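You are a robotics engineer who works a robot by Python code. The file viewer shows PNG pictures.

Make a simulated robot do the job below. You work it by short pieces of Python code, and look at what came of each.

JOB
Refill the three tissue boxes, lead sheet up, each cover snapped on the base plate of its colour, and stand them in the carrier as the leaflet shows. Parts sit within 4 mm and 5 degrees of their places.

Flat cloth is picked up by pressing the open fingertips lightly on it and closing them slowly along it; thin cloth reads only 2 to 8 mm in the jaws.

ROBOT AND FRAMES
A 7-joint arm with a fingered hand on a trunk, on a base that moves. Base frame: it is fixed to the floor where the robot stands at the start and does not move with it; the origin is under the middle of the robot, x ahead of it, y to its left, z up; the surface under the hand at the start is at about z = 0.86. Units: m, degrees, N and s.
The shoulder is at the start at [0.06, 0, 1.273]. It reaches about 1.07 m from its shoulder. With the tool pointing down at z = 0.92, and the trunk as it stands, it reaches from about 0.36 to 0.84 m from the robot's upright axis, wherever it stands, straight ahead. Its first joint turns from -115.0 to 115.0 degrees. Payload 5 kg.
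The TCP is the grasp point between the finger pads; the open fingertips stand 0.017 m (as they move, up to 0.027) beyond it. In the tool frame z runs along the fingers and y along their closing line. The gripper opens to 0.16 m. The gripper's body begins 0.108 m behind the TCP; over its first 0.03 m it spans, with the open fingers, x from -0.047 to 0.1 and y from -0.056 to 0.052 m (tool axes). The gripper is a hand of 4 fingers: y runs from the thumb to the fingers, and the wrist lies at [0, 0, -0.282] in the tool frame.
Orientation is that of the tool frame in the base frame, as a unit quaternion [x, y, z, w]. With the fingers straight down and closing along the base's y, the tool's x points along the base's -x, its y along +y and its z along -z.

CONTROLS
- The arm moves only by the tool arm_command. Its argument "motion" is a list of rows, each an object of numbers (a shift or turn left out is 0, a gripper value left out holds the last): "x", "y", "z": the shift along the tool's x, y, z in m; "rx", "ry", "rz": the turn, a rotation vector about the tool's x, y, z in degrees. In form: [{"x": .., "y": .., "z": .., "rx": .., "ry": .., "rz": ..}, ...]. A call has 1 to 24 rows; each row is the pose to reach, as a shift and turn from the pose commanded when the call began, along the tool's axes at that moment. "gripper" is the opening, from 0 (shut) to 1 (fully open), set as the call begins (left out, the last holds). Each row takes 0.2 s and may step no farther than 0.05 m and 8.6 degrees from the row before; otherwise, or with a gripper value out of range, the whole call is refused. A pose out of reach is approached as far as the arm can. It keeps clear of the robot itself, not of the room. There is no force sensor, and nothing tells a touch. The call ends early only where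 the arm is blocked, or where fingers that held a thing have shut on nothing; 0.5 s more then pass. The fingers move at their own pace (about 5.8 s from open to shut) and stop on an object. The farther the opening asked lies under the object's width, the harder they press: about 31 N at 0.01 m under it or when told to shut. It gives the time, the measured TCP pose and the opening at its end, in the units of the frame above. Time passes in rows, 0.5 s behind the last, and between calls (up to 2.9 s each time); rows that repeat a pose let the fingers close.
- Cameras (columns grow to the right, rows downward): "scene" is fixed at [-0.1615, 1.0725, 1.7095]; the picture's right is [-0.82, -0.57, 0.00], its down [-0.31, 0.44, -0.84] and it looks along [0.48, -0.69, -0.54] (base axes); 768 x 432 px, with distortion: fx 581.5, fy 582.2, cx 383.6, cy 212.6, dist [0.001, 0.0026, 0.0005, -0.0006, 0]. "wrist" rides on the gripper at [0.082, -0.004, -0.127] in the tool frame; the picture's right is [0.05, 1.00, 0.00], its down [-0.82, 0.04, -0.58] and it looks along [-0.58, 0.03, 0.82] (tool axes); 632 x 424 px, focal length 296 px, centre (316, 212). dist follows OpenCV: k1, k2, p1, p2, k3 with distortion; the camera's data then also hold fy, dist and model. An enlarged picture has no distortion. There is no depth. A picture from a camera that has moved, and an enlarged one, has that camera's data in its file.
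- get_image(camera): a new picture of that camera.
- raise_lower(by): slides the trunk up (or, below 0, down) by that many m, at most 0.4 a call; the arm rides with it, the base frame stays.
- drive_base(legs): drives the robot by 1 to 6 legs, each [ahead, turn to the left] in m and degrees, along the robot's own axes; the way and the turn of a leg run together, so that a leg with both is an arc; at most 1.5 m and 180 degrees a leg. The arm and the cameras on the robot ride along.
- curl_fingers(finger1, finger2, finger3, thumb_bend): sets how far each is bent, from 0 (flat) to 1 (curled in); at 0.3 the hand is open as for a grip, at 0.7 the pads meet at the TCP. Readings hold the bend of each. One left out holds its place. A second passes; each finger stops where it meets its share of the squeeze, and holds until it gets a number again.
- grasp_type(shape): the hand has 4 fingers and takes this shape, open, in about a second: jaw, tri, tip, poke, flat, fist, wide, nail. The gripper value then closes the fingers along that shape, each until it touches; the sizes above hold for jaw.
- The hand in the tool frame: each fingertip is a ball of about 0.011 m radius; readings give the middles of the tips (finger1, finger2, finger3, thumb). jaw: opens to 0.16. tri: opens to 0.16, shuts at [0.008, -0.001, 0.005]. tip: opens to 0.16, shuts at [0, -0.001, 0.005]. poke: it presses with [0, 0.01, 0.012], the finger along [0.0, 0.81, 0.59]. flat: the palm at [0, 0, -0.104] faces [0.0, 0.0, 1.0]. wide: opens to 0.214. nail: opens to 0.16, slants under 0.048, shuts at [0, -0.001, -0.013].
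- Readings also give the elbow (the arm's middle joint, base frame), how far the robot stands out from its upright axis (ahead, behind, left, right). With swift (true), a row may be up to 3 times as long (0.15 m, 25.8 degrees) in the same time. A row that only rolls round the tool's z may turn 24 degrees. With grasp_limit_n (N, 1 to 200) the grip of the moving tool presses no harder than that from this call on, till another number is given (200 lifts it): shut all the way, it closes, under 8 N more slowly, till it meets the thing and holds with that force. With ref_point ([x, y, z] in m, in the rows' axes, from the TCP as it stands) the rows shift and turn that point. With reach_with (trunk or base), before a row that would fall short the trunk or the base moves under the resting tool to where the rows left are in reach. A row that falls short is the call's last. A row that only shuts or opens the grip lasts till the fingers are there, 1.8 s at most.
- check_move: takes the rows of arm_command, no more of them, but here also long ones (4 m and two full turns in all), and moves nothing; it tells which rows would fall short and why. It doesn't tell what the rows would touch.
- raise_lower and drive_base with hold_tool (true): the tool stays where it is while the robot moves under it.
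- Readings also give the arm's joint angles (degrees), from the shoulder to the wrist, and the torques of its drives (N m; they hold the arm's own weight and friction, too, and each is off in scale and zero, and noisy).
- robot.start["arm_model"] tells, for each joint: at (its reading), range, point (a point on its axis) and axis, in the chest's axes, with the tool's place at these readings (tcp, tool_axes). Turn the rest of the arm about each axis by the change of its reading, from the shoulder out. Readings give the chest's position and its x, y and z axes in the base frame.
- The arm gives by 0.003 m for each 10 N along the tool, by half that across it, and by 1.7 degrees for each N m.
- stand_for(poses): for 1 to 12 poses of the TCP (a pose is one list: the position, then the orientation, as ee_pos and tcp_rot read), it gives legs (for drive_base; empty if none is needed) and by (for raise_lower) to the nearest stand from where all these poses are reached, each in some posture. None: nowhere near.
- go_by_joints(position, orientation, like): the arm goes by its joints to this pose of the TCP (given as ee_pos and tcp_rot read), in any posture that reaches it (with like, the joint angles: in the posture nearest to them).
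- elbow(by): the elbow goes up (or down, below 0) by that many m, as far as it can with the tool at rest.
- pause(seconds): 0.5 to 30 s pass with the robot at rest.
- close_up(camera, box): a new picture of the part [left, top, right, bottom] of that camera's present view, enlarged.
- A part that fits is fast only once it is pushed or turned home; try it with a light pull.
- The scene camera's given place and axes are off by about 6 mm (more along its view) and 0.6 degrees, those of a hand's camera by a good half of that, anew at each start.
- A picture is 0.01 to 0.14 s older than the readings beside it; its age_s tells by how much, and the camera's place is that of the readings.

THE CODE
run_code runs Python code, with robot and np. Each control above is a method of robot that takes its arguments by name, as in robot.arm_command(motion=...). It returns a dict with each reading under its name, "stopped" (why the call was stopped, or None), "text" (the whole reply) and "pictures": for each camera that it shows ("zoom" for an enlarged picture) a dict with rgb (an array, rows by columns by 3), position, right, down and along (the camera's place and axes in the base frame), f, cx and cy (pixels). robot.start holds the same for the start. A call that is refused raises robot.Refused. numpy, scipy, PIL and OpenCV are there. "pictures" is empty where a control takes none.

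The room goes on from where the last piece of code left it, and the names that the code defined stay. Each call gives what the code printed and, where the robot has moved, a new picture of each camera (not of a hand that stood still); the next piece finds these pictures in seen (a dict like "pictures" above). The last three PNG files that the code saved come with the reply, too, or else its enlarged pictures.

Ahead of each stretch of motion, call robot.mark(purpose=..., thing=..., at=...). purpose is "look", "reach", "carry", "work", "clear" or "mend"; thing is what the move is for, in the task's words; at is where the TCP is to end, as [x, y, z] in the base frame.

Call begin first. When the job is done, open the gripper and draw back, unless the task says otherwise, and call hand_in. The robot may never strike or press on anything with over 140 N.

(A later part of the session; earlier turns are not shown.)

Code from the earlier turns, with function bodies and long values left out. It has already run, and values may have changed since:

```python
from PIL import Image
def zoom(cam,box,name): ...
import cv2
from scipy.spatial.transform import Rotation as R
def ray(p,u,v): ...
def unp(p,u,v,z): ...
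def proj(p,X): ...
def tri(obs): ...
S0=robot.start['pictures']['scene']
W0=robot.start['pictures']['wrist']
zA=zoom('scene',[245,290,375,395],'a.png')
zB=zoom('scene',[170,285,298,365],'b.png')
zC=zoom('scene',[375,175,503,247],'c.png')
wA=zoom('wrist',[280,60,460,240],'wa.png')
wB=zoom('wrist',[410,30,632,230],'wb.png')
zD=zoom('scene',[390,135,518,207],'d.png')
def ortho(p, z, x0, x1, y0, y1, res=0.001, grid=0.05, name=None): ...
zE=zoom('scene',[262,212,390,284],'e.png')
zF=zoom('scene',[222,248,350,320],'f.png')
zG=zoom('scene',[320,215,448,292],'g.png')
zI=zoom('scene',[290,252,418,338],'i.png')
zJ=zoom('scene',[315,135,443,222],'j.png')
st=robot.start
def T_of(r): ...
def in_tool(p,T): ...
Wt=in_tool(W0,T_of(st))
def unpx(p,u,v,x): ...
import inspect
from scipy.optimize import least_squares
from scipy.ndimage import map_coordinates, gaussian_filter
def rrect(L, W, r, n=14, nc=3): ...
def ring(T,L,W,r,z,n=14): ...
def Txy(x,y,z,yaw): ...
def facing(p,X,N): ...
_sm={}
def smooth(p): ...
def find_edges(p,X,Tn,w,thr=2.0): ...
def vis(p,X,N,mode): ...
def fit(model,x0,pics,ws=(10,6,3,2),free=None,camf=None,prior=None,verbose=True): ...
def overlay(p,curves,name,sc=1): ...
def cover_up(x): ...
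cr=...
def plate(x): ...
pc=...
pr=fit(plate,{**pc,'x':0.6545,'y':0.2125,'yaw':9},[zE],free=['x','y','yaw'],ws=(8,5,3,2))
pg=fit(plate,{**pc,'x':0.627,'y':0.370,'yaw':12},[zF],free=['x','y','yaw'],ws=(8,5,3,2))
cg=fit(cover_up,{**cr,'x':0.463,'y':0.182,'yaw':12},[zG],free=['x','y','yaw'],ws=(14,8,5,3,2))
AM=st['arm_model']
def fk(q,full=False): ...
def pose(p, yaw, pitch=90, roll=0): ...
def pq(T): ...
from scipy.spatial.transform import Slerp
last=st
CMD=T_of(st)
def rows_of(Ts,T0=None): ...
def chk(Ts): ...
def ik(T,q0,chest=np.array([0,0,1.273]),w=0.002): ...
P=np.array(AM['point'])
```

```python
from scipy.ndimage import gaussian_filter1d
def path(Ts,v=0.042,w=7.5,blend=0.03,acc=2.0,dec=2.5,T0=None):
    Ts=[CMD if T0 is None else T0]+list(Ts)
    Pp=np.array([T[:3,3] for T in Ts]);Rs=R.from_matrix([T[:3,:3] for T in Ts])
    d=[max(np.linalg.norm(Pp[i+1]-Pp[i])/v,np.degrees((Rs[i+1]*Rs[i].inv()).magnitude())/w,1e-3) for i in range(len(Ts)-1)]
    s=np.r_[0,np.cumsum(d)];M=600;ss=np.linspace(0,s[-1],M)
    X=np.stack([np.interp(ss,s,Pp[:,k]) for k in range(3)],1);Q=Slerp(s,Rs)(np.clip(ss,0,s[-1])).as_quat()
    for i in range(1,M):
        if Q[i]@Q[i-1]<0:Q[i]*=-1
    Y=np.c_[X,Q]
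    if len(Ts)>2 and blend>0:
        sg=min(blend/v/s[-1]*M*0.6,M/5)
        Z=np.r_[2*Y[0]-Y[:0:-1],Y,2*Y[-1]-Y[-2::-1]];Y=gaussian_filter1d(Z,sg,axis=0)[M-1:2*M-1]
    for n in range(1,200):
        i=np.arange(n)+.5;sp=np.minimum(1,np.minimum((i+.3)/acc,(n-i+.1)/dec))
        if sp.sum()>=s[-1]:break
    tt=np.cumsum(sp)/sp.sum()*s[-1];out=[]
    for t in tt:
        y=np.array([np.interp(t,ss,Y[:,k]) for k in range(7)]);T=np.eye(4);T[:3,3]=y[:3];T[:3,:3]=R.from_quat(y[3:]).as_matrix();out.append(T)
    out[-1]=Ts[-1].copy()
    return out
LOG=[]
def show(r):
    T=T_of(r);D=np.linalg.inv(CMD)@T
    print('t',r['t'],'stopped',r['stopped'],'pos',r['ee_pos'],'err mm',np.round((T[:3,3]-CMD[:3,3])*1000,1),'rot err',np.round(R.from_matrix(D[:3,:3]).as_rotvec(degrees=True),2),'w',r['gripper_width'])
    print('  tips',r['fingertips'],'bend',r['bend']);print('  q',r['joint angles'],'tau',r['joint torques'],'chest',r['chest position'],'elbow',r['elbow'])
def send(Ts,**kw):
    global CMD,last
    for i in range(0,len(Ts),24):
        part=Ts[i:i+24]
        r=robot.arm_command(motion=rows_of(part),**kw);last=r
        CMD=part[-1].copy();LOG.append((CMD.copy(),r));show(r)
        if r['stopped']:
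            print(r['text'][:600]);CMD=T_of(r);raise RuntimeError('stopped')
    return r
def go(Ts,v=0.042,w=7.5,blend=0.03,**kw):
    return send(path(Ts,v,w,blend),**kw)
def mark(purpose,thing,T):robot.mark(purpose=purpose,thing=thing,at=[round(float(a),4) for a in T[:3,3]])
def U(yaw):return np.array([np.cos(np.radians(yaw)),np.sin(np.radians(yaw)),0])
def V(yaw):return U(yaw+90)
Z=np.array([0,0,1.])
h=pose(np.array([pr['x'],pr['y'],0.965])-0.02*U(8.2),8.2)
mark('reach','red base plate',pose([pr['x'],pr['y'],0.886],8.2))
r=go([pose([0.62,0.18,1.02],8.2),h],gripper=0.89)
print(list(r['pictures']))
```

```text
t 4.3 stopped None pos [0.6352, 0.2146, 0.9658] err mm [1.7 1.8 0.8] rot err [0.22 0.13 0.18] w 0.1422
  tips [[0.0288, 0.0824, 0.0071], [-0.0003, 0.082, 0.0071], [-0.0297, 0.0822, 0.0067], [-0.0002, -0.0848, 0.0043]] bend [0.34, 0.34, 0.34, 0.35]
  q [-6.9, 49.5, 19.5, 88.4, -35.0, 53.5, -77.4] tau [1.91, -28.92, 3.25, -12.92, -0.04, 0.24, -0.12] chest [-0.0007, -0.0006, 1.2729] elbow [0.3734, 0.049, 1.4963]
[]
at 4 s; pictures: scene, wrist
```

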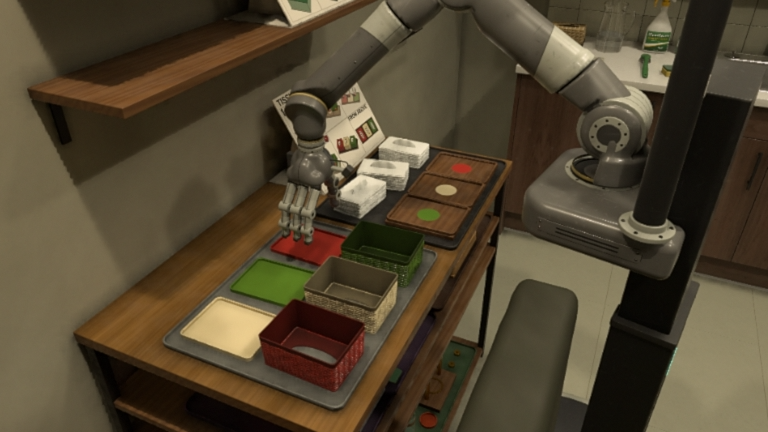

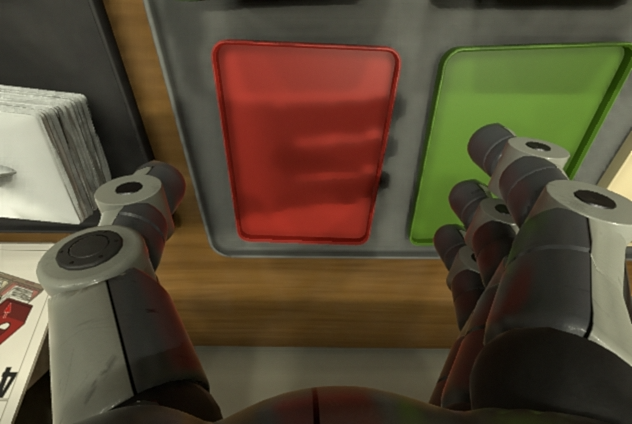

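```python
def snap(cam,box=None,name=None):
    global last
    r=robot.get_image(camera=cam) if box is None else robot.close_up(camera=cam,box=[int(b) for b in box])
    p=dict(list(r['pictures'].values())[0]);p['cam']=cam
    if 'ee_pos' in r:last=r
    p['T']=T_of(last)
    if name:Image.fromarray(p['rgb']).save(name)
    return p
r=robot.get_image(camera='wrist');print(r['text'])
W1=snap('wrist');Wt1=in_tool(W1,W1['T']);print({k:Wt1[k] for k in('position','right','down','along')})
for uv in[(90,249),(129,187)]:print('thumb',unpx(Wt,*uv,0.015))
for uv in[(596,199),(537,147)]:print('f1',unpx(Wt,*uv,0.043))
w1a=snap('wrist',[150,30,480,255],'a.png')
s1=snap('scene',[245,170,373,250],'b.png')
```

```text
taken
{'position': array([ 0.0824, -0.0055, -0.1286]), 'right': array([ 0.0521,  0.9987, -0.0022]), 'down': array([-0.8143,  0.0411, -0.5789]), 'along': array([-0.578 ,  0.0319,  0.8154])}
thumb [ 0.015  -0.0705 -0.0601]
thumb [ 0.015  -0.0775 -0.023 ]
f1 [ 0.043   0.0703 -0.0638]
f1 [ 0.043   0.0763 -0.0292]
at 4 s; pictures: a.png, b.png
```

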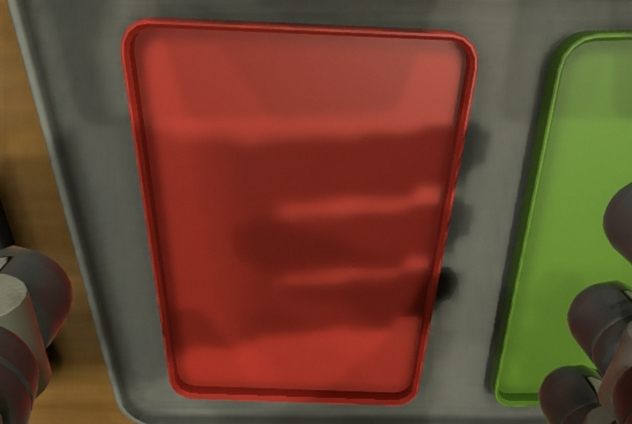

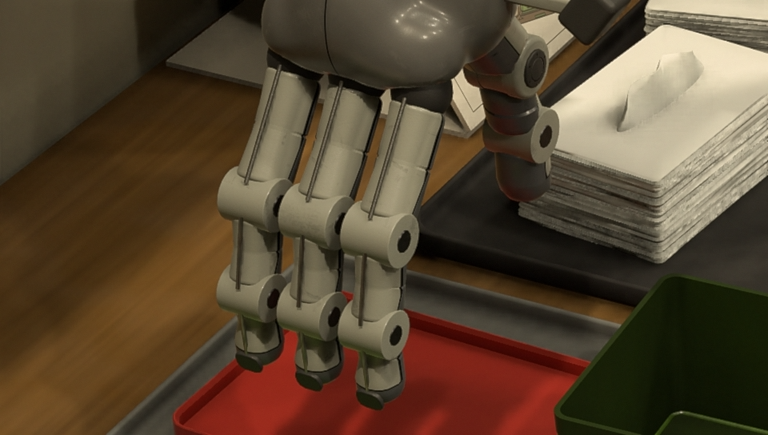

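```python
def ortho3(p):
    M=np.array([p['right'],p['down'],p['along']]).T;u,_,vt=np.linalg.svd(M);return u@vt
def Tc(p):
    T=np.eye(4);T[:3,:3]=ortho3(p);T[:3,3]=p['position'];return T
MOUNT=np.eye(4);MOUNT[:3,:3]=R.from_matrix([ortho3(Wt),ortho3(Wt1)]).mean().as_matrix();MOUNT[:3,3]=[0.082,-0.004,-0.127]
def T6(v):
    T=np.eye(4);T[:3,:3]=R.from_rotvec(v[3:],degrees=True).as_matrix();T[:3,3]=v[:3];return T
def v6(T):return np.r_[T[:3,3],R.from_matrix(T[:3,:3]).as_rotvec(degrees=True)]
def g6(x,n):return np.array([x.get(n+str(i),0.) for i in range(6)])
inv=np.linalg.inv
def setT(p,T):
    q=dict(p);q['position']=T[:3,3];q['right'],q['down'],q['along']=T[:3,:3].T;return q
def tool_of(p):return Tc(p)@inv(MOUNT)
def camf(p,x):
    if p['cam']=='scene':return setT(p,Tc(p)@T6(g6(x,'s')))
    return setT(p,tool_of(p)@T6(g6(x,'n%s_'%p.get('id','')))@MOUNT@T6(g6(x,'w')))
for p in(zA,zB,zC,zD,zE,zF,zG,zI,zJ,S0):p['cam']='scene'
for p in(wA,wB,W0):p['cam']='wrist';p['id']=0
for p in(W1,w1a):p['id']=1
def addmask(p,polys):
    m=p.get('mask',np.zeros(p['rgb'].shape[:2],np.uint8))
    for q in polys:cv2.fillPoly(m,[np.array(q,np.int32)],1)
    p['mask']=m
addmask(zB,[[(705,65),(768,70),(768,435),(545,435),(510,270)]])
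addmask(zE,[[(595,45),(768,70),(768,435),(245,435),(405,258),(468,265),(462,200)]])
addmask(zF,[[(650,40),(768,60),(768,435),(285,435),(430,298),(495,312),(480,225)]])
addmask(zC,[[(0,283),(305,350),(300,435),(0,435)]])
addmask(wA,[[(632,150),(580,180),(590,275),(530,310),(490,424),(632,424)]])
addmask(wB,[[(380,190),(520,245),(520,305),(632,350),(632,424),(240,424),(270,320),(335,310),(310,235)]])
addmask(w1a,[[(632,175),(595,215),(600,275),(560,300),(530,424),(632,424)]])
addmask(W1,[[(490,118),(575,142),(575,178),(632,195),(632,424),(420,424),(428,230),(450,175),(470,170),(462,140)]])
def circle(T,r,z,n=24):
    a=np.arange(n)/n*2*np.pi;N=np.c_[np.cos(a),np.sin(a),0*a]
    return (N*r+[0,0,z])@T[:3,:3].T+T[:3,3],N@T[:3,:3].T,np.c_[-N[:,1],N[:,0],0*a]@T[:3,:3].T
def bayT(x,k):return Txy(x['kx'],x['ky'],x['kz'],x['kyaw'])@Txy(0,k*x['pitch'],0,0)
def carrier(x):
    o=[]
    for k in(-1,0,1):
        T=bayT(x,k)
        o+=[(*circle(T,x['dot'],0),'all'),(*ring(T,x['bL'],x['bW'],x['br'],x['bH']),'back'),(*ring(T,x['bL'],x['bW'],x['br'],0),'back'),(*ring(T,x['bL']+2*x['bt'],x['bW']+2*x['bt'],x['br']+x['bt'],x['bH']),'all')]
    return o
def plateT(T,x,bottom=True):
    o=[(*ring(T,x['L'],x['W'],x['r'],x['H']),'all'),(*ring(T,x['L']-2*x['t'],x['W']-2*x['t'],x['r']-x['t'],x['H']),'back'),(*ring(T,x['L']-2*x['t'],x['W']-2*x['t'],x['r']-x['t'],x['fl']),'back')]
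    return o+([(*ring(T,x['L'],x['W'],x['r'],0),'front')] if bottom else [])
k0=dict(kx=0.521,ky=-0.210,kz=0.876,kyaw=11,pitch=0.1465,dot=0.0305,bL=0.18,bW=0.135,br=0.012,bH=0.008,bt=0.005)
kw=fit(carrier,k0,[wA,wB],free=[k for k in k0 if k!='kz'],ws=(5,4,3,2));overlay(wA,carrier(kw),'a.png')
c=unp(zD,336,330,0.876)
ks=fit(carrier,{**kw,'kx':c[0],'ky':c[1]},[zC,zD],free=[k for k in k0 if k!='kz'],ws=(5,4,3,2));overlay(zC,carrier(ks),'b.png')
c=np.mean([unp(w1a,*uv,0.8725) for uv in[(120,17),(481,32),(417,405),(171,398)]],0);print(c)
pw=fit(plate,{**pr,'x':c[0],'y':c[1]},[w1a],free=['x','y','yaw','L','W','t','r'],ws=(5,4,3,2));overlay(w1a,plate(pw),'c.png')
```

```text
n 445 med 0.25 {'kx': 0.5217, 'ky': -0.209, 'kyaw': 10.8875, 'pitch': 0.147, 'dot': 0.0303, 'bL': 0.1761, 'bW': 0.1308, 'br': 0.0067, 'bH': 0.0068, 'bt': 0.0074}
n 531 med 0.51 {'kx': 0.51, 'ky': -0.1964, 'kyaw': 10.565, 'pitch': 0.1474, 'dot': 0.0296, 'bL': 0.1717, 'bW': 0.1324, 'br': 0.006, 'bH': 0.006, 'bt': 0.008}
[0.6624 0.2097 0.8725]
n 138 med 0.29 {'x': 0.6636, 'y': 0.2101, 'yaw': 8.7197, 'L': 0.1722, 'W': 0.1275, 't': 0.004, 'r': 0.0108}
at 4 s; pictures: a.png, b.png, c.png
```

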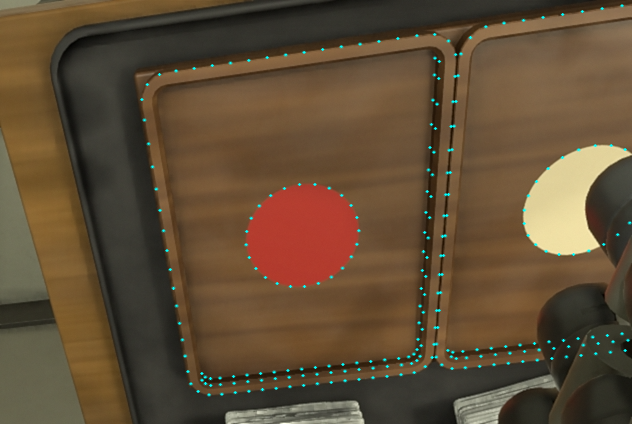

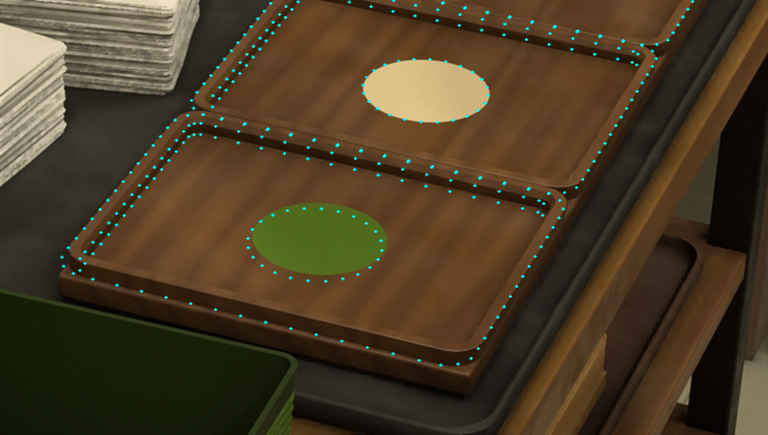

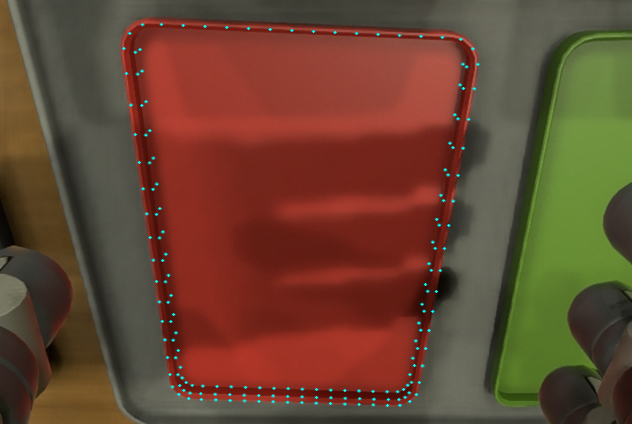

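```python
def jfit(items,x0,free,prior,ws=(4,3,2),verbose=True,pw=2.5):
    x=dict(x0)
    for k in free:x.setdefault(k,0.)
    prior={k:v for k,v in prior.items() if k in free}
    for w in ws:
        obs=[]
        for p,model in items:
            q=camf(p,x);cur=model(x)
            X=np.concatenate([c[0] for c in cur]);Tn=np.concatenate([c[2] for c in cur]);vv=np.concatenate([vis(q,c[0],c[1],c[3]) for c in cur])
            e,n,ok=find_edges(q,X,Tn,w);ok&=vv;obs.append((p,model,ok,e[ok],n[ok]))
        c=max(w/4,0.6)
        def raw(y):
            cache={};out=[]
            for p,model,ok,e,n in obs:
                if id(model) not in cache:cache[id(model)]=np.concatenate([c_[0] for c_ in model(y)])
                out.append(((proj(camf(p,y),cache[id(model)][ok])-e)*n).sum(1))
            return out
        def res(v):
            y=dict(x);y.update(zip(free,v));r=np.concatenate(raw(y));r=np.sign(r)*c*np.sqrt(np.log1p((r/c)**2))
            return np.r_[r,[pw*(y[k]-m)/s for k,(m,s) in prior.items()]]
        s=least_squares(res,[x[k] for k in free],x_scale='jac',max_nfev=25);x.update(zip(free,s.x))
    if verbose:
        print([(len(a),round(float(np.median(abs(a))),2) if len(a) else 0) for a in raw(x)]);print({k:round(float(x[k]),4) for k in free})
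    return x
def p6(n,st_,sr):return {n+str(i):(0,st_ if i<3 else sr) for i in range(6)}
# init scene offset from point pairs
Xk={**kw,'bL':0.180,'bW':0.135,'bt':0.0055,'br':0.009,'bH':0.007}
pairs=[(zD,(429,201),bayT(Xk,-1)[:3,3]),(zD,(336,330),bayT(Xk,0)[:3,3]),(zC,(320,238.5),bayT(Xk,1)[:3,3])]
for dx,dy in[(.08,.06),(.08,-.06),(-.08,.06)]:
    pairs.append((zE,proj(zE,(Txy(pr['x'],pr['y'],.8725,pr['yaw'])@[dx,dy,0,1])[:3])[0],(Txy(pw['x'],pw['y'],.8725,pw['yaw'])@[dx,dy,0,1])[:3]))
s=least_squares(lambda v:np.r_[np.concatenate([proj(camf(p,{'s%d'%i:v[i] for i in range(6)}),X)[0]-uv for p,uv,X in pairs]),v[:3]/0.004,v[3:]/0.4],np.zeros(6));print(s.x,s.fun.round(1))
X={**Xk,**{k:pw[k] for k in('L','W','r','H','t','fl')},'tz':0.863,**{'s%d'%i:s.x[i] for i in range(6)}}
for n,p_,zz in(('r',pr,zE),('g',pg,zF),('c',pc,zB)):
    c=unp(camf(zz,X),*proj(zz,[p_['x'],p_['y'],0.87])[0],0.87);X.update({'p%sx'%n:c[0],'p%sy'%n:c[1],'p%syaw'%n:p_['yaw']+0.3})
def pm(n,bottom=True):return lambda x:plateT(Txy(x['p%sx'%n],x['p%sy'%n],x['tz'],x['p%syaw'%n]),x,bottom)
PRI={**p6('s',0.005,0.5),**p6('w',0.002,0.25),'tz':(0.863,0.003)}
for i in range(60):PRI.update(p6('n%d_'%i,0.0006,0.08))
items=[(wA,carrier),(wB,carrier),(zC,carrier),(zD,carrier),(w1a,pm('r')),(W1,pm('g')),(zE,pm('r')),(zF,pm('g')),(zB,pm('c'))]
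FREE=list(X)+list(p6('w',0,0))+list(p6('n0_',0,0))+list(p6('n1_',0,0))
import time;t0=time.time()
X=jfit(items,X,FREE,PRI,ws=(5,4,3,2),pw=1.5);print(time.time()-t0)
overlay(camf(zC,X),carrier(X),'a.png');overlay(camf(wA,X),carrier(X),'b.png');overlay(camf(W1,X),pm('r')(X)+pm('g')(X),'c.png',2)
```

```text
[-0.0049  0.0007 -0.0006  0.2976  0.0226 -0.2396] [ 1.5 -2.1  0.3  0.2 -1.7  2.5  0.9 -0.1 -1.7  1.6  0.7 -2.2 -1.2  0.2
 -0.1  0.7  0.1 -0.6]
[(219, 0.27), (243, 0.24), (279, 0.33), (335, 0.44), (143, 0.31), (72, 0.52), (120, 0.2), (123, 0.24), (136, 0.11)]
{'kx': 0.5215, 'ky': -0.2129, 'kz': 0.8769, 'kyaw': 10.9124, 'pitch': 0.1462, 'dot': 0.0302, 'bL': 0.1808, 'bW': 0.1355, 'br': 0.0088, 'bH': 0.0071, 'bt': 0.0047, 'L': 0.1727, 'W': 0.1278, 'r': 0.0116, 'H': 0.0097, 't': 0.0041, 'fl': 0.0036, 'tz': 0.8632, 's0': -0.0032, 's1': 0.0069, 's2': -0.0034, 's3': 0.589, 's4': 0.023, 's5': -0.1581, 'prx': 0.6639, 'pry': 0.2075, 'pryaw': 8.7345, 'pgx': 0.6336, 'pgy': 0.3667, 'pgyaw': 12.7215, 'pcx': 0.6035, 'pcy': 0.5254, 'pcyaw': 10.7601, 'w0': -0.0009, 'w1': 0.0002, 'w2': -0.0005, 'w3': 0.024, 'w4': -0.2891, 'w5': -0.1047, 'n0_0': -0.0001, 'n0_1': 0.0001, 'n0_2': 0.0, 'n0_3': -0.0106, 'n0_4': 0.011, 'n0_5': -0.0118, 'n1_0': 0.0002, 'n1_1': -0.0001, 'n1_2': -0.0001, 'n1_3': 0.0378, 'n1_4': -0.009, 'n1_5': 0.018}
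13.449472427368164
at 4 s; pictures: a.png, b.png, c.png
```

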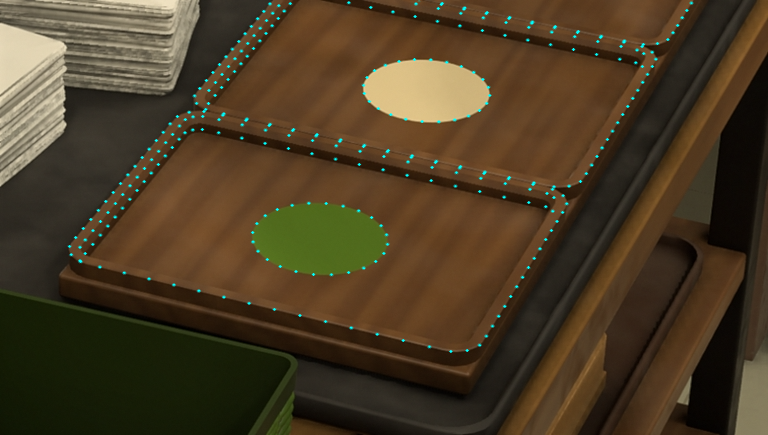

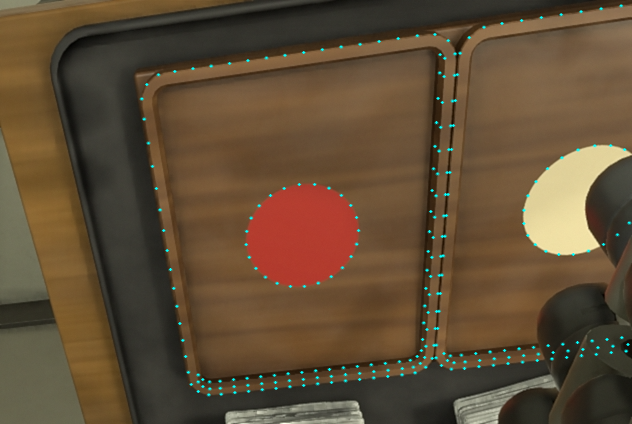

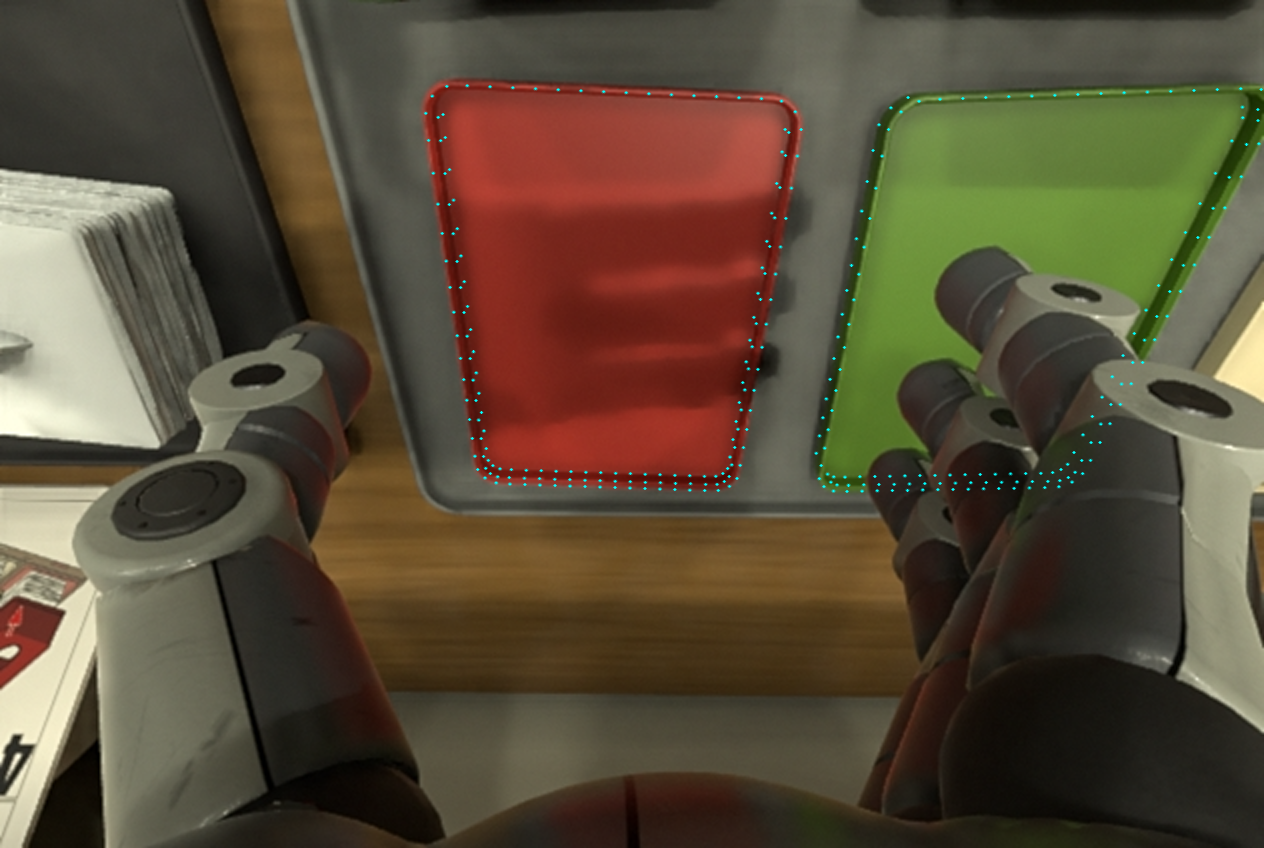

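```python
def tips_curves(p,T,tips,rad=0.011):
    o=[]
    for t in tips:
        c=T[:3,:3]@np.array(t)+T[:3,3];d=c-p['position'];d/=np.linalg.norm(d)
        M=np.eye(4);a=np.cross(d,[0.3,0.5,0.1]);a/=np.linalg.norm(a);M[:3,:3]=np.c_[a,np.cross(d,a),d];M[:3,3]=c
        o.append((*circle(M,rad,0,30),'all'))
    return o
tp=[[0.03,0.0822,0.007],[0,0.0822,0.007],[-0.03,0.0822,0.007],[0,-0.0845,0.0043]]
wl=snap('wrist',[30,140,230,290]);wr=snap('wrist',[420,115,632,270])
for p,n in((wl,'a.png'),(wr,'b.png'),(s1,'c.png')):
    q=camf(p,X);overlay(q,tips_curves(q,tool_of(W1),tp),n)
q=camf(W1,X);Tp=Txy(X['prx'],X['pry'],X['tz'],X['pryaw'])
for uv in[(185,140),(180,140),(200,200)]:print((inv(Tp)@np.r_[unp(q,*uv,0.868),1])[:3])
```

```text
[-0.0157 -0.0974  0.0048]
[-0.0156 -0.1014  0.0048]
[ 0.0418 -0.0961  0.0048]
at 4 s; pictures: a.png, b.png, c.png
```

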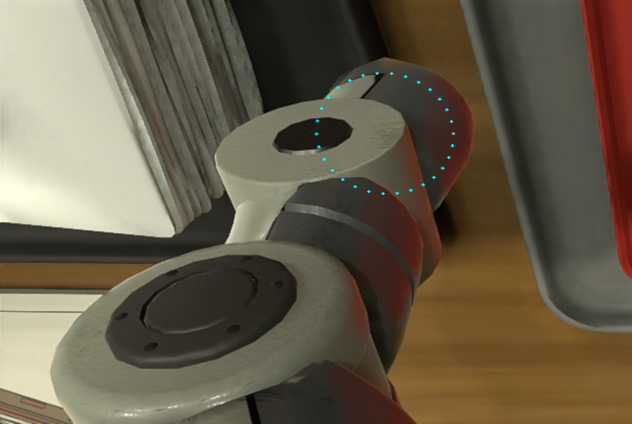

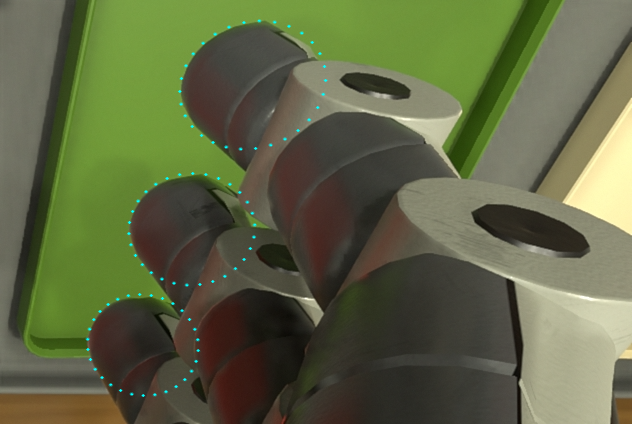

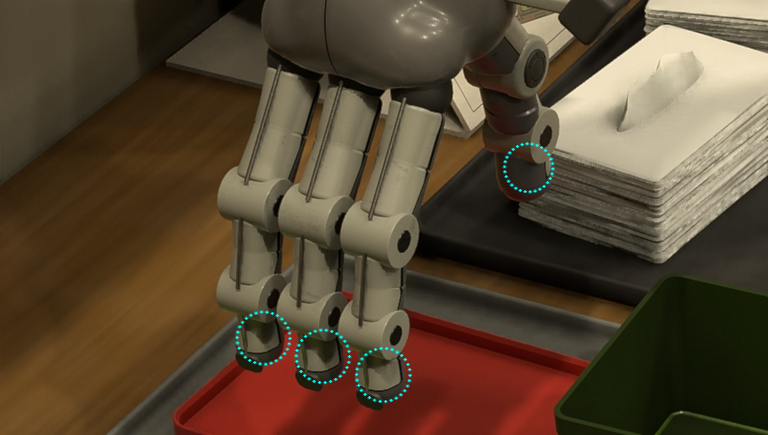

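```python
def tipmodel(p,Wp,tips,sel):
    # sel: per tip (image angle from,to) in degrees, y down
    def m(x):
        q=camf(p,x);T=tool_of(Wp)@T6(g6(x,'n%s_'%Wp['id']));o=[]
        for i,(a0,a1) in sel.items():
            c=T[:3,:3]@np.array(tips[i])+T[:3,3];d=c-q['position'];d/=np.linalg.norm(d)
            e1=q['right']-d*(q['right']@d);e1/=np.linalg.norm(e1);e2=np.cross(d,e1)
            a=np.radians(np.linspace(a0,a1,14));N=np.outer(np.cos(a),e1)+np.outer(np.sin(a),e2)
            o.append((c+N*(x['rth'] if i==3 else x['rf']),N,np.cross(d,N),'all'))
        return o
    return m
wl['id']=wr['id']=1
X.update(rth=0.0125,rf=0.0108);PRI.update(rth=(0.0125,0.0005),rf=(0.011,0.0003))
tm=[(wl,tipmodel(wl,W1,tp,{3:(-90,40)})),(wr,tipmodel(wr,W1,tp,{0:(150,270),1:(150,270),2:(150,270)})),(s1,tipmodel(s1,W1,tp,{3:(10,175),0:(0,60),1:(0,50),2:(0,50)}))]
X2=jfit(tm[2:],X,['s3','s4'],{},ws=(10,6,3,2))
X3=jfit(tm[:2],X,['w0','w1','w2','rth','rf'],PRI,ws=(12,8,4,2))
overlay(camf(s1,X2),tm[2][1](X2),'a.png',2);overlay(camf(wl,X3),tm[0][1](X3),'b.png');overlay(camf(wr,X3),tm[1][1](X3),'c.png')
```

```text
[(50, 0.52)]
{'s3': 0.6961, 's4': 0.1395}
[(12, 0.71), (36, 0.44)]
{'w0': -0.002, 'w1': 0.0004, 'w2': -0.002, 'rth': 0.0129, 'rf': 0.011}
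at 4 s; pictures: a.png, b.png, c.png
```

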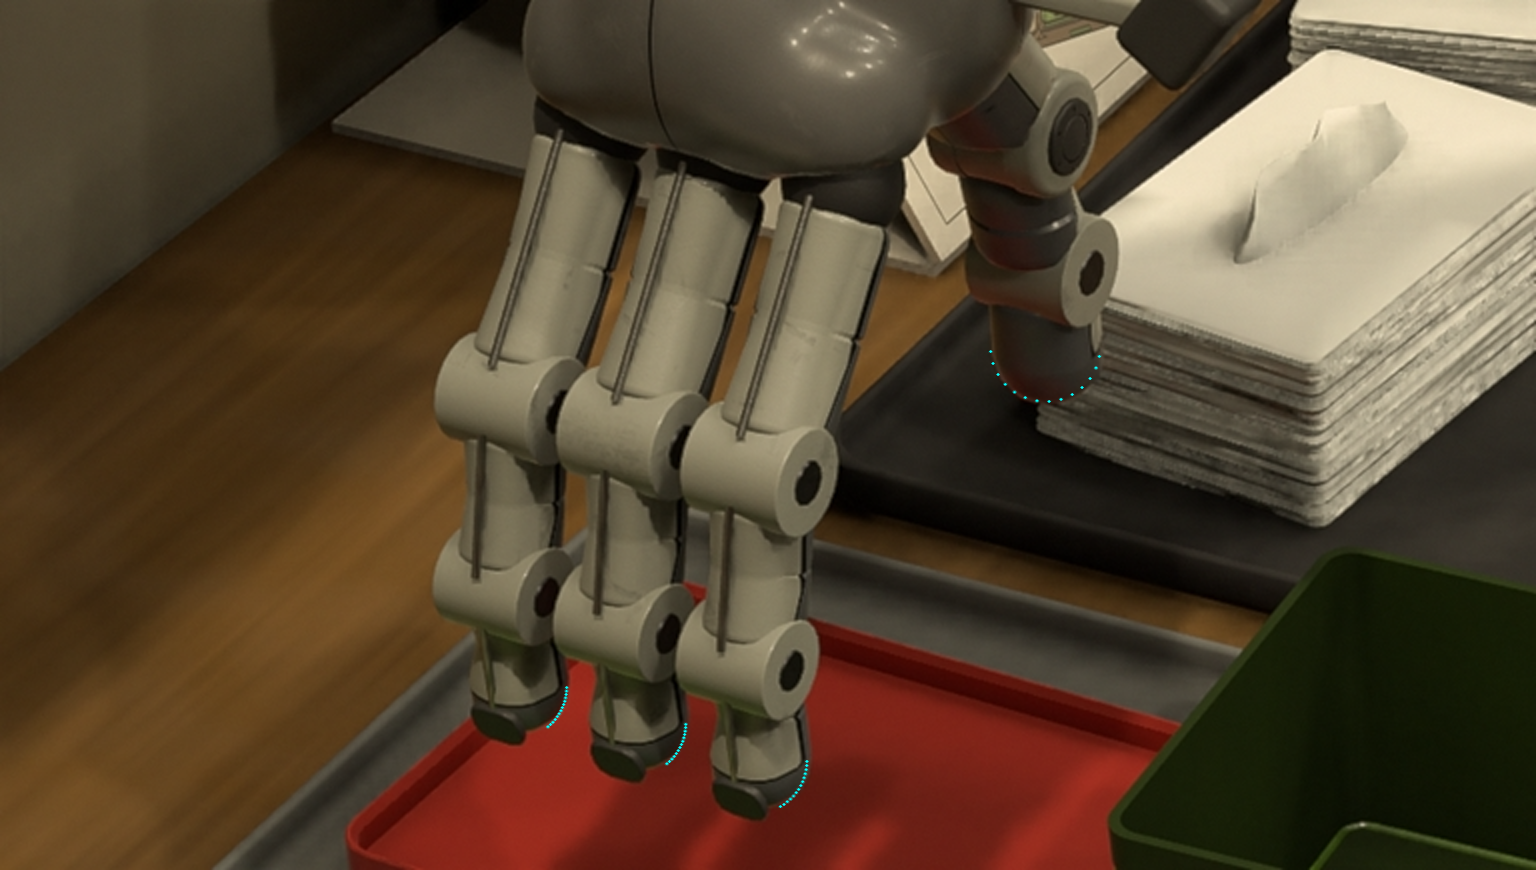

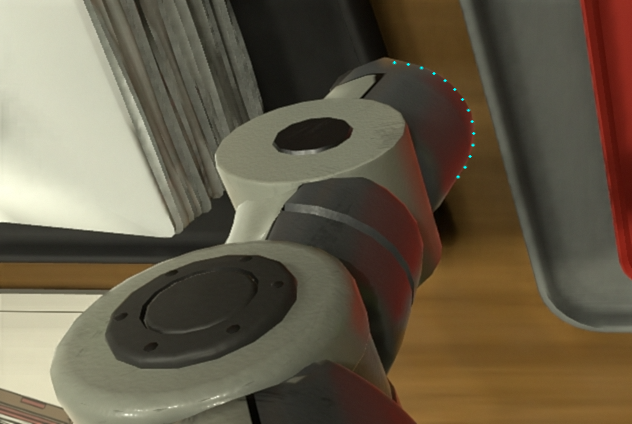

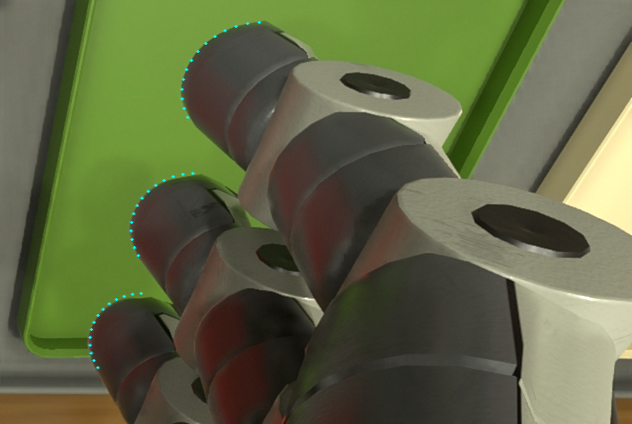

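```python
def jfit(items,x0,free,prior,ws=(4,3,2),verbose=True,pw=1.5,extra=None):
    x=dict(x0)
    for k in free:x.setdefault(k,0.)
    prior={k:v for k,v in prior.items() if k in free}
    for w in ws:
        obs=[]
        for p,model in items:
            q=camf(p,x);cur=model(x)
            X=np.concatenate([c[0] for c in cur]);Tn=np.concatenate([c[2] for c in cur]);vv=np.concatenate([vis(q,c[0],c[1],c[3]) for c in cur])
            e,n,ok=find_edges(q,X,Tn,w);ok&=vv;obs.append((p,model,ok,e[ok],n[ok]))
        c=max(w/4,0.6)
        def raw(y):
            cache={};out=[]
            for p,model,ok,e,n in obs:
                if id(model) not in cache:cache[id(model)]=np.concatenate([c_[0] for c_ in model(y)])
                out.append(((proj(camf(p,y),cache[id(model)][ok])-e)*n).sum(1) if ok.any() else np.zeros(0))
            return out
        def res(v):
            y=dict(x);y.update(zip(free,v));r=np.concatenate(raw(y));r=np.sign(r)*c*np.sqrt(np.log1p((r/c)**2))
            return np.r_[r,[pw*(y[k]-m)/s for k,(m,s) in prior.items()],extra(y) if extra else []]
        s=least_squares(res,[x[k] for k in free],x_scale='jac',max_nfev=25);x.update(zip(free,s.x))
    if verbose:
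        print([(len(a),round(float(np.median(abs(a))),2) if len(a) else 0) for a in raw(x)]);print({k:round(float(x[k]),4) for k in free if k[0]!='n' or verbose==2})
        if extra:print('extra',np.round(extra(x),1))
    return x
def tipw(x,Wp,t):T=tool_of(Wp)@T6(g6(x,'n%s_'%Wp['id']));return T[:3,:3]@np.array(t)+T[:3,3]
TIPOBS=[(s1,W1,tp[i],proj(camf(s1,X2),tipw(X2,W1,tp[i]))[0],1.0) for i in range(4)]
TIPOBS+=[(p,W1,tp[i],proj(camf(p,X3),tipw(X3,W1,tp[i]))[0],0.6) for p,i in((wl,3),(wr,0),(wr,1),(wr,2))]
def extra(x):return np.concatenate([(proj(camf(p,x),tipw(x,Wp,t))[0]-uv)*w for p,Wp,t,uv,w in TIPOBS])
PRI['tz']=(0.863,0.005)
X=jfit(items,X,FREE,PRI,ws=(3,2),extra=extra)
print(tool_of(W1)[:3,3],CMD[:3,3],v6(inv(CMD)@tool_of(W1)))
```

```text
[(218, 0.25), (238, 0.25), (280, 0.27), (331, 0.43), (144, 0.41), (72, 0.49), (121, 0.22), (123, 0.23), (136, 0.24)]
{'kx': 0.5202, 'ky': -0.2146, 'kz': 0.8788, 'kyaw': 10.8617, 'pitch': 0.1459, 'dot': 0.0301, 'bL': 0.1804, 'bW': 0.1353, 'br': 0.0088, 'bH': 0.0071, 'bt': 0.0046, 'L': 0.1715, 'W': 0.1273, 'r': 0.0114, 'H': 0.0098, 't': 0.0041, 'fl': 0.0037, 'tz': 0.8659, 's0': -0.0021, 's1': 0.0046, 's2': -0.0003, 's3': 0.5886, 's4': 0.0651, 's5': -0.1289, 'prx': 0.6622, 'pry': 0.2059, 'pryaw': 8.6547, 'pgx': 0.6321, 'pgy': 0.3644, 'pgyaw': 12.6809, 'pcx': 0.6022, 'pcy': 0.5227, 'pcyaw': 10.7103, 'w0': -0.002, 'w1': 0.0007, 'w2': -0.0024, 'w3': 0.1325, 'w4': -0.3436, 'w5': -0.0738}
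extra [ 0.6 -0.   0.5 -0.1  0.5 -0.1  1.2 -1.   1.4  0.5 -0.3  0.3 -0.1  0.2
  0.1  0.1]
[0.6351 0.2131 0.9675] [0.6335 0.2128 0.965 ] [-0.0017  0.0001 -0.0025  0.1916  0.0732  0.1857]
at 4 s; pictures: none, as the robot has not moved
```

```python
CMD[:3,3]+=[0.0015,0.0002,0.002]
g=pose(np.array([X['prx'],X['pry'],0.8842])+0.001*V(8.7),X['pryaw'])
mark('reach','red base plate',g)
r=go([pose(g[:3,3]+0.04*Z,X['pryaw']),g],v=0.025,gripper=0.86)
W2=snap('wrist');W2['id']=2;print(v6(inv(CMD)@tool_of(W2)))
s2=snap('scene',[255,205,383,277],'a.png')
```

```text
t 6.1 stopped None pos [0.6615, 0.2079, 0.884] err mm [-0.5  1.  -0.2] rot err [-0.01  0.11  0.16] w 0.136
  tips [[0.0305, 0.0794, 0.006], [0.0004, 0.0788, 0.0063], [-0.0304, 0.0794, 0.006], [0.0, -0.0811, 0.0038]] bend [0.36, 0.36, 0.36, 0.36]
  q [-7.4, 60.5, 17.7, 80.8, -36.0, 49.2, -77.6] tau [3.32, -30.44, 2.5, -12.17, -0.14, 0.14, -0.02] chest [-0.0005, -0.0006, 1.2729] elbow [0.4107, 0.0601, 1.433]
[ 0.0006  0.0009  0.0026 -0.0035  0.1604  0.1896]
at 6 s; pictures: scene, wrist, a.png
```

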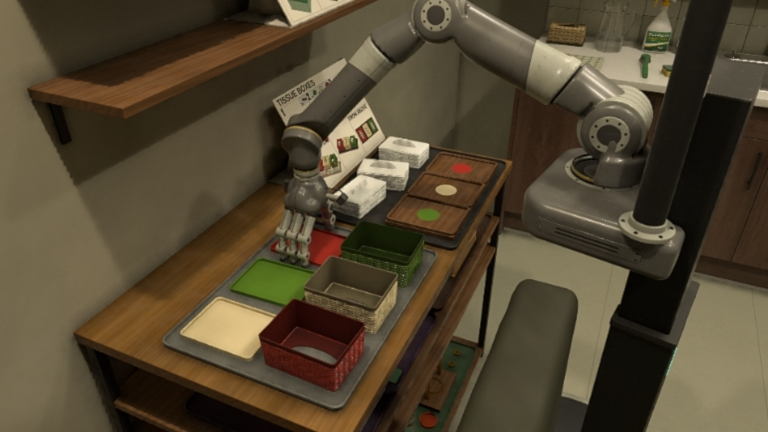

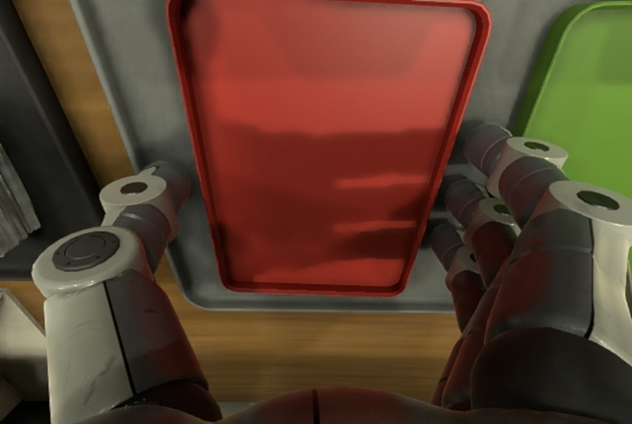

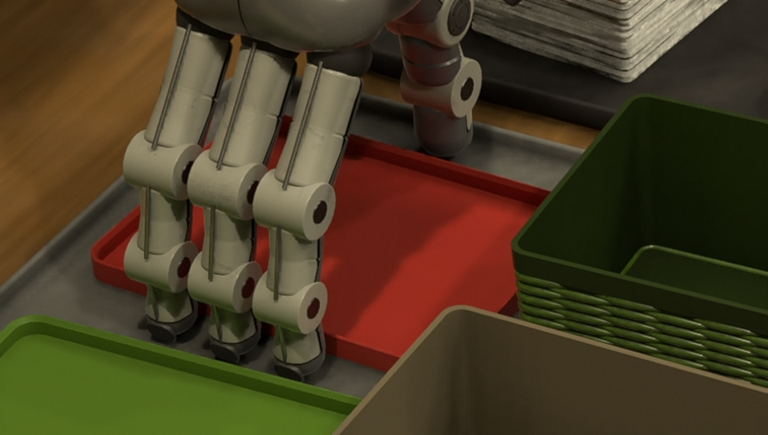

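```python
POSE={}
def tool_raw(p):return Tc(p)@inv(MOUNT)
def tool_of(p):return POSE[p['id']] if p.get('id') in POSE else tool_raw(p)
def reg(i,p,cmd,rd,wc=0.5):
    T=tool_raw(p);T[:3,3]=wc*np.array(cmd)+(1-wc)/2*(T[:3,3]+np.array(rd));POSE[i]=T
reg(0,W0,np.array(st['ee_pos'])+[0.001,0.0007,0.001],st['ee_pos']);reg(1,W1,LOG[0][0][:3,3]+[0.001,0.0007,0.001],LOG[0][1]['ee_pos']);reg(2,W2,CMD[:3,3]+[-0.0005,0.0005,-0.001],LOG[1][1]['ee_pos'])
CMD[:3,3]+=[-0.0005,0.0005,-0.001]
def handmask(p,Wp,tips,x,pad=0.004):
    q=camf(p,x);T=tool_of(Wp);m=p.get('mask',np.zeros(p['rgb'].shape[:2],np.uint8))
    for i,t in enumerate(tips):
        t=np.array(t);sg=np.sign(t[1]);a=abs(t[1])
        ch=[t,[t[0],sg*min(0.077,a+0.018-max(0,a-0.05)*0.7),-0.026],[t[0],sg*0.074,-0.064],[t[0],sg*0.045,-0.115]]
        for A,B in zip(ch[:-1],ch[1:]):
            for s in np.linspace(0,1,8):
                c=T[:3,:3]@(np.array(A)*(1-s)+np.array(B)*s)+T[:3,3];d=c-q['position'];d/=np.linalg.norm(d)
                M=np.eye(4);e=np.cross(d,[0.3,0.5,0.1]);e/=np.linalg.norm(e);M[:3,:3]=np.c_[e,np.cross(d,e),d];M[:3,3]=c
                Pc=circle(M,(0.013 if i==3 else 0.011)+pad+(0.003 if A is not t else 0.003*s),0)[0]
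                if ((Pc-q['position'])@q['along']).min()>0.005:cv2.fillConvexPoly(m,np.clip(proj(q,Pc),-9000,9000).astype(np.int32),1)
    p['mask']=m
tp2=[[0.03,0.0792,0.0063],[0,0.0792,0.0063],[-0.03,0.0792,0.0063],[0,-0.0812,0.004]]
handmask(W2,W2,tp2,X,0.002)
items.append((W2,lambda x:pm('r')(x)+pm('g')(x)))
X2=jfit([(s2,tipmodel(s2,W2,tp2,{3:(10,175),0:(0,60),1:(0,50),2:(0,50)}))],X,['s3','s4'],{},ws=(5,3,2))
TIPOBS+=[(s2,W2,tp2[i],proj(camf(s2,X2),tipw(X2,W2,tp2[i]))[0],1.0) for i in range(4)]
for i in range(80):PRI.update(p6('n%d_'%i,0.0006,0.05))
FREE+=list(p6('n2_',0,0))
X=jfit(items,X,FREE,PRI,ws=(3,2),extra=extra,verbose=2)
print('tip centre z',tipw(X,W2,tp2[1]),tipw(X,W2,tp2[3]))
overlay(camf(W2,X),items[-1][1](X),'a.png',2)
snap('wrist',[400,110,530,270],'b.png');
```

```text
[(49, 0.32)]
{'s3': 0.5143, 's4': 0.0253}
[(217, 0.28), (241, 0.24), (279, 0.29), (334, 0.42), (156, 0.37), (70, 0.38), (122, 0.2), (121, 0.22), (127, 0.16), (134, 0.51)]
{'kx': 0.5201, 'ky': -0.2136, 'kz': 0.8782, 'kyaw': 10.9514, 'pitch': 0.1459, 'dot': 0.0301, 'bL': 0.1806, 'bW': 0.1356, 'br': 0.0091, 'bH': 0.007, 'bt': 0.0047, 'L': 0.1709, 'W': 0.1277, 'r': 0.0114, 'H': 0.0096, 't': 0.0039, 'fl': 0.0034, 'tz': 0.8648, 's0': -0.0003, 's1': 0.0059, 's2': -0.0025, 's3': 0.5905, 's4': -0.0159, 's5': -0.1679, 'prx': 0.6625, 'pry': 0.2067, 'pryaw': 8.8345, 'pgx': 0.6322, 'pgy': 0.3658, 'pgyaw': 12.7324, 'pcx': 0.602, 'pcy': 0.5242, 'pcyaw': 10.7794, 'w0': -0.002, 'w1': 0.0005, 'w2': -0.0015, 'w3': 0.0285, 'w4': -0.2357, 'w5': -0.1179, 'n0_0': 0.0001, 'n0_1': -0.0, 'n0_2': -0.0, 'n0_3': 0.0075, 'n0_4': 0.0081, 'n0_5': -0.0105, 'n1_0': -0.0, 'n1_1': 0.0004, 'n1_2': 0.0001, 'n1_3': -0.01, 'n1_4': 0.0106, 'n1_5': 0.007, 'n2_0': -0.0001, 'n2_1': -0.0004, 'n2_2': -0.0001, 'n2_3': 0.0095, 'n2_4':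 -0.0173, 'n2_5': -0.0049}
extra [ 0.3  0.4  0.3  0.3  0.4  0.3  1.  -0.  -1.4 -0.3  0.3 -0.3  0.1 -0.1
 -0.   0.1 -1.1 -0.3 -0.9 -0.3 -0.8 -0.2 -0.9  0.5]
tip centre z [0.6499 0.2855 0.8768] [0.6735 0.1268 0.8791]
at 6 s; pictures: a.png, b.png
```

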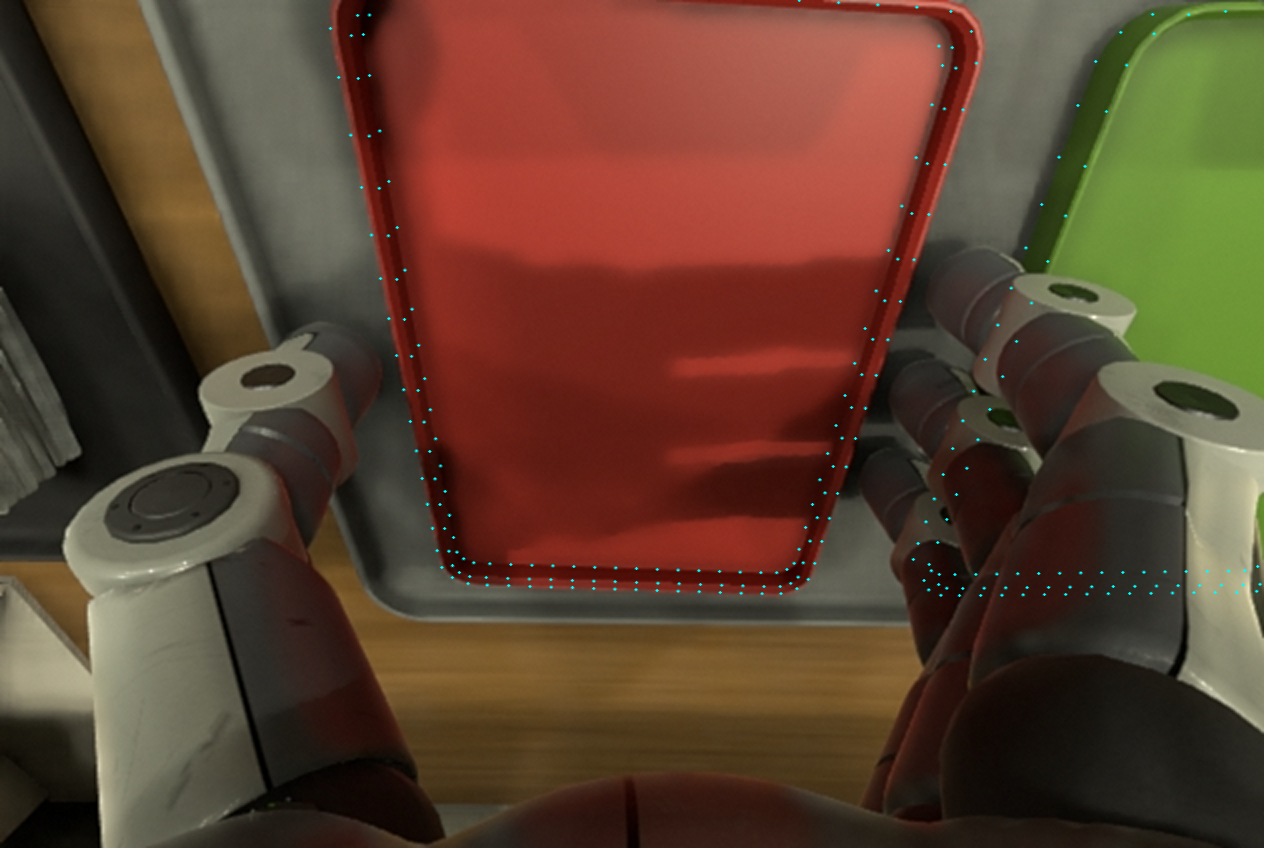

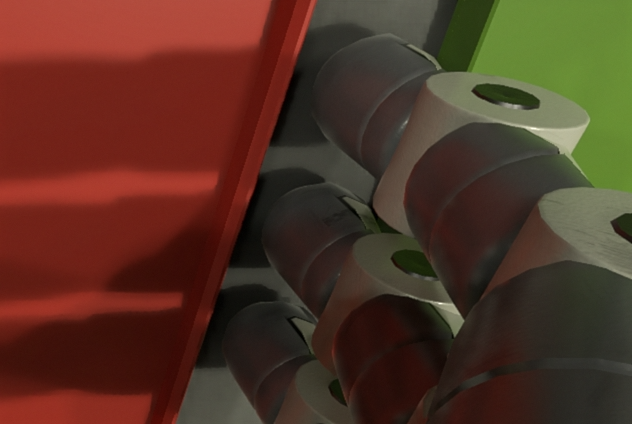

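```python
def send(Ts,grips=None,**kw):
    global CMD,last
    for i in range(0,len(Ts),24):
        part=Ts[i:i+24];rows=rows_of(part)
        for k,gv in (grips or {}).items():
            if i<=k%len(Ts)<i+24:rows[k%len(Ts)-i]['gripper']=gv
        r=robot.arm_command(motion=rows,**kw);last=r
        CMD=part[-1].copy();LOG.append((CMD.copy(),r));show(r)
        if r['stopped']:
            print(r['text'][:600]);CMD=T_of(r);raise RuntimeError('stopped')
        kw.pop('gripper',None)
    return r
def sh(T,d):T=T.copy();T[:3,3]+=d;return T
g=sh(CMD,-0.0015*Z)
try:
    r=send([g,g],grips={1:0.6},grasp_limit_n=15)
except robot.Refused as e:print('refused',e)
s3=snap('scene',[255,205,383,277],'a.png')
```

```text
refused a row must be an object with the names that the interface gives
at 6 s; pictures: a.png
```

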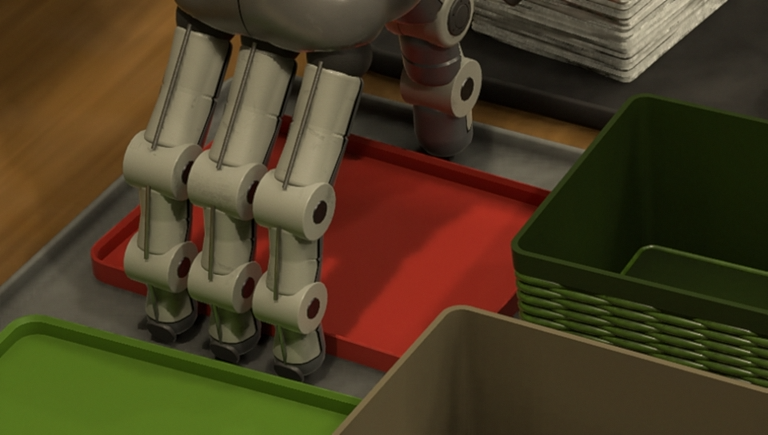

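```python
r=send([g,g,g],gripper=0.6,grasp_limit_n=15)
s3=snap('scene',[255,205,383,277],'a.png')
```

```text
t 7.1 stopped None pos [0.6631, 0.2075, 0.8821] err mm [1.6 0.1 0.4] rot err [ 0.24 -0.1   0.16] w 0.1224
  tips [[0.0297, 0.0709, 0.0067], [-0.0003, 0.0701, 0.0061], [-0.0299, 0.0707, 0.0059], [0.0007, -0.0748, 0.005]] bend [0.4, 0.4, 0.4, 0.39]
  q [-7.6, 60.5, 17.4, 80.7, -36.1, 49.3, -77.4] tau [0.95, -30.13, 3.56, -11.24, 0.28, 0.04, -0.09] chest [-0.0006, -0.0008, 1.2729] elbow [0.4103, 0.0607, 1.4327]
at 7 s; pictures: scene, wrist, a.png
```

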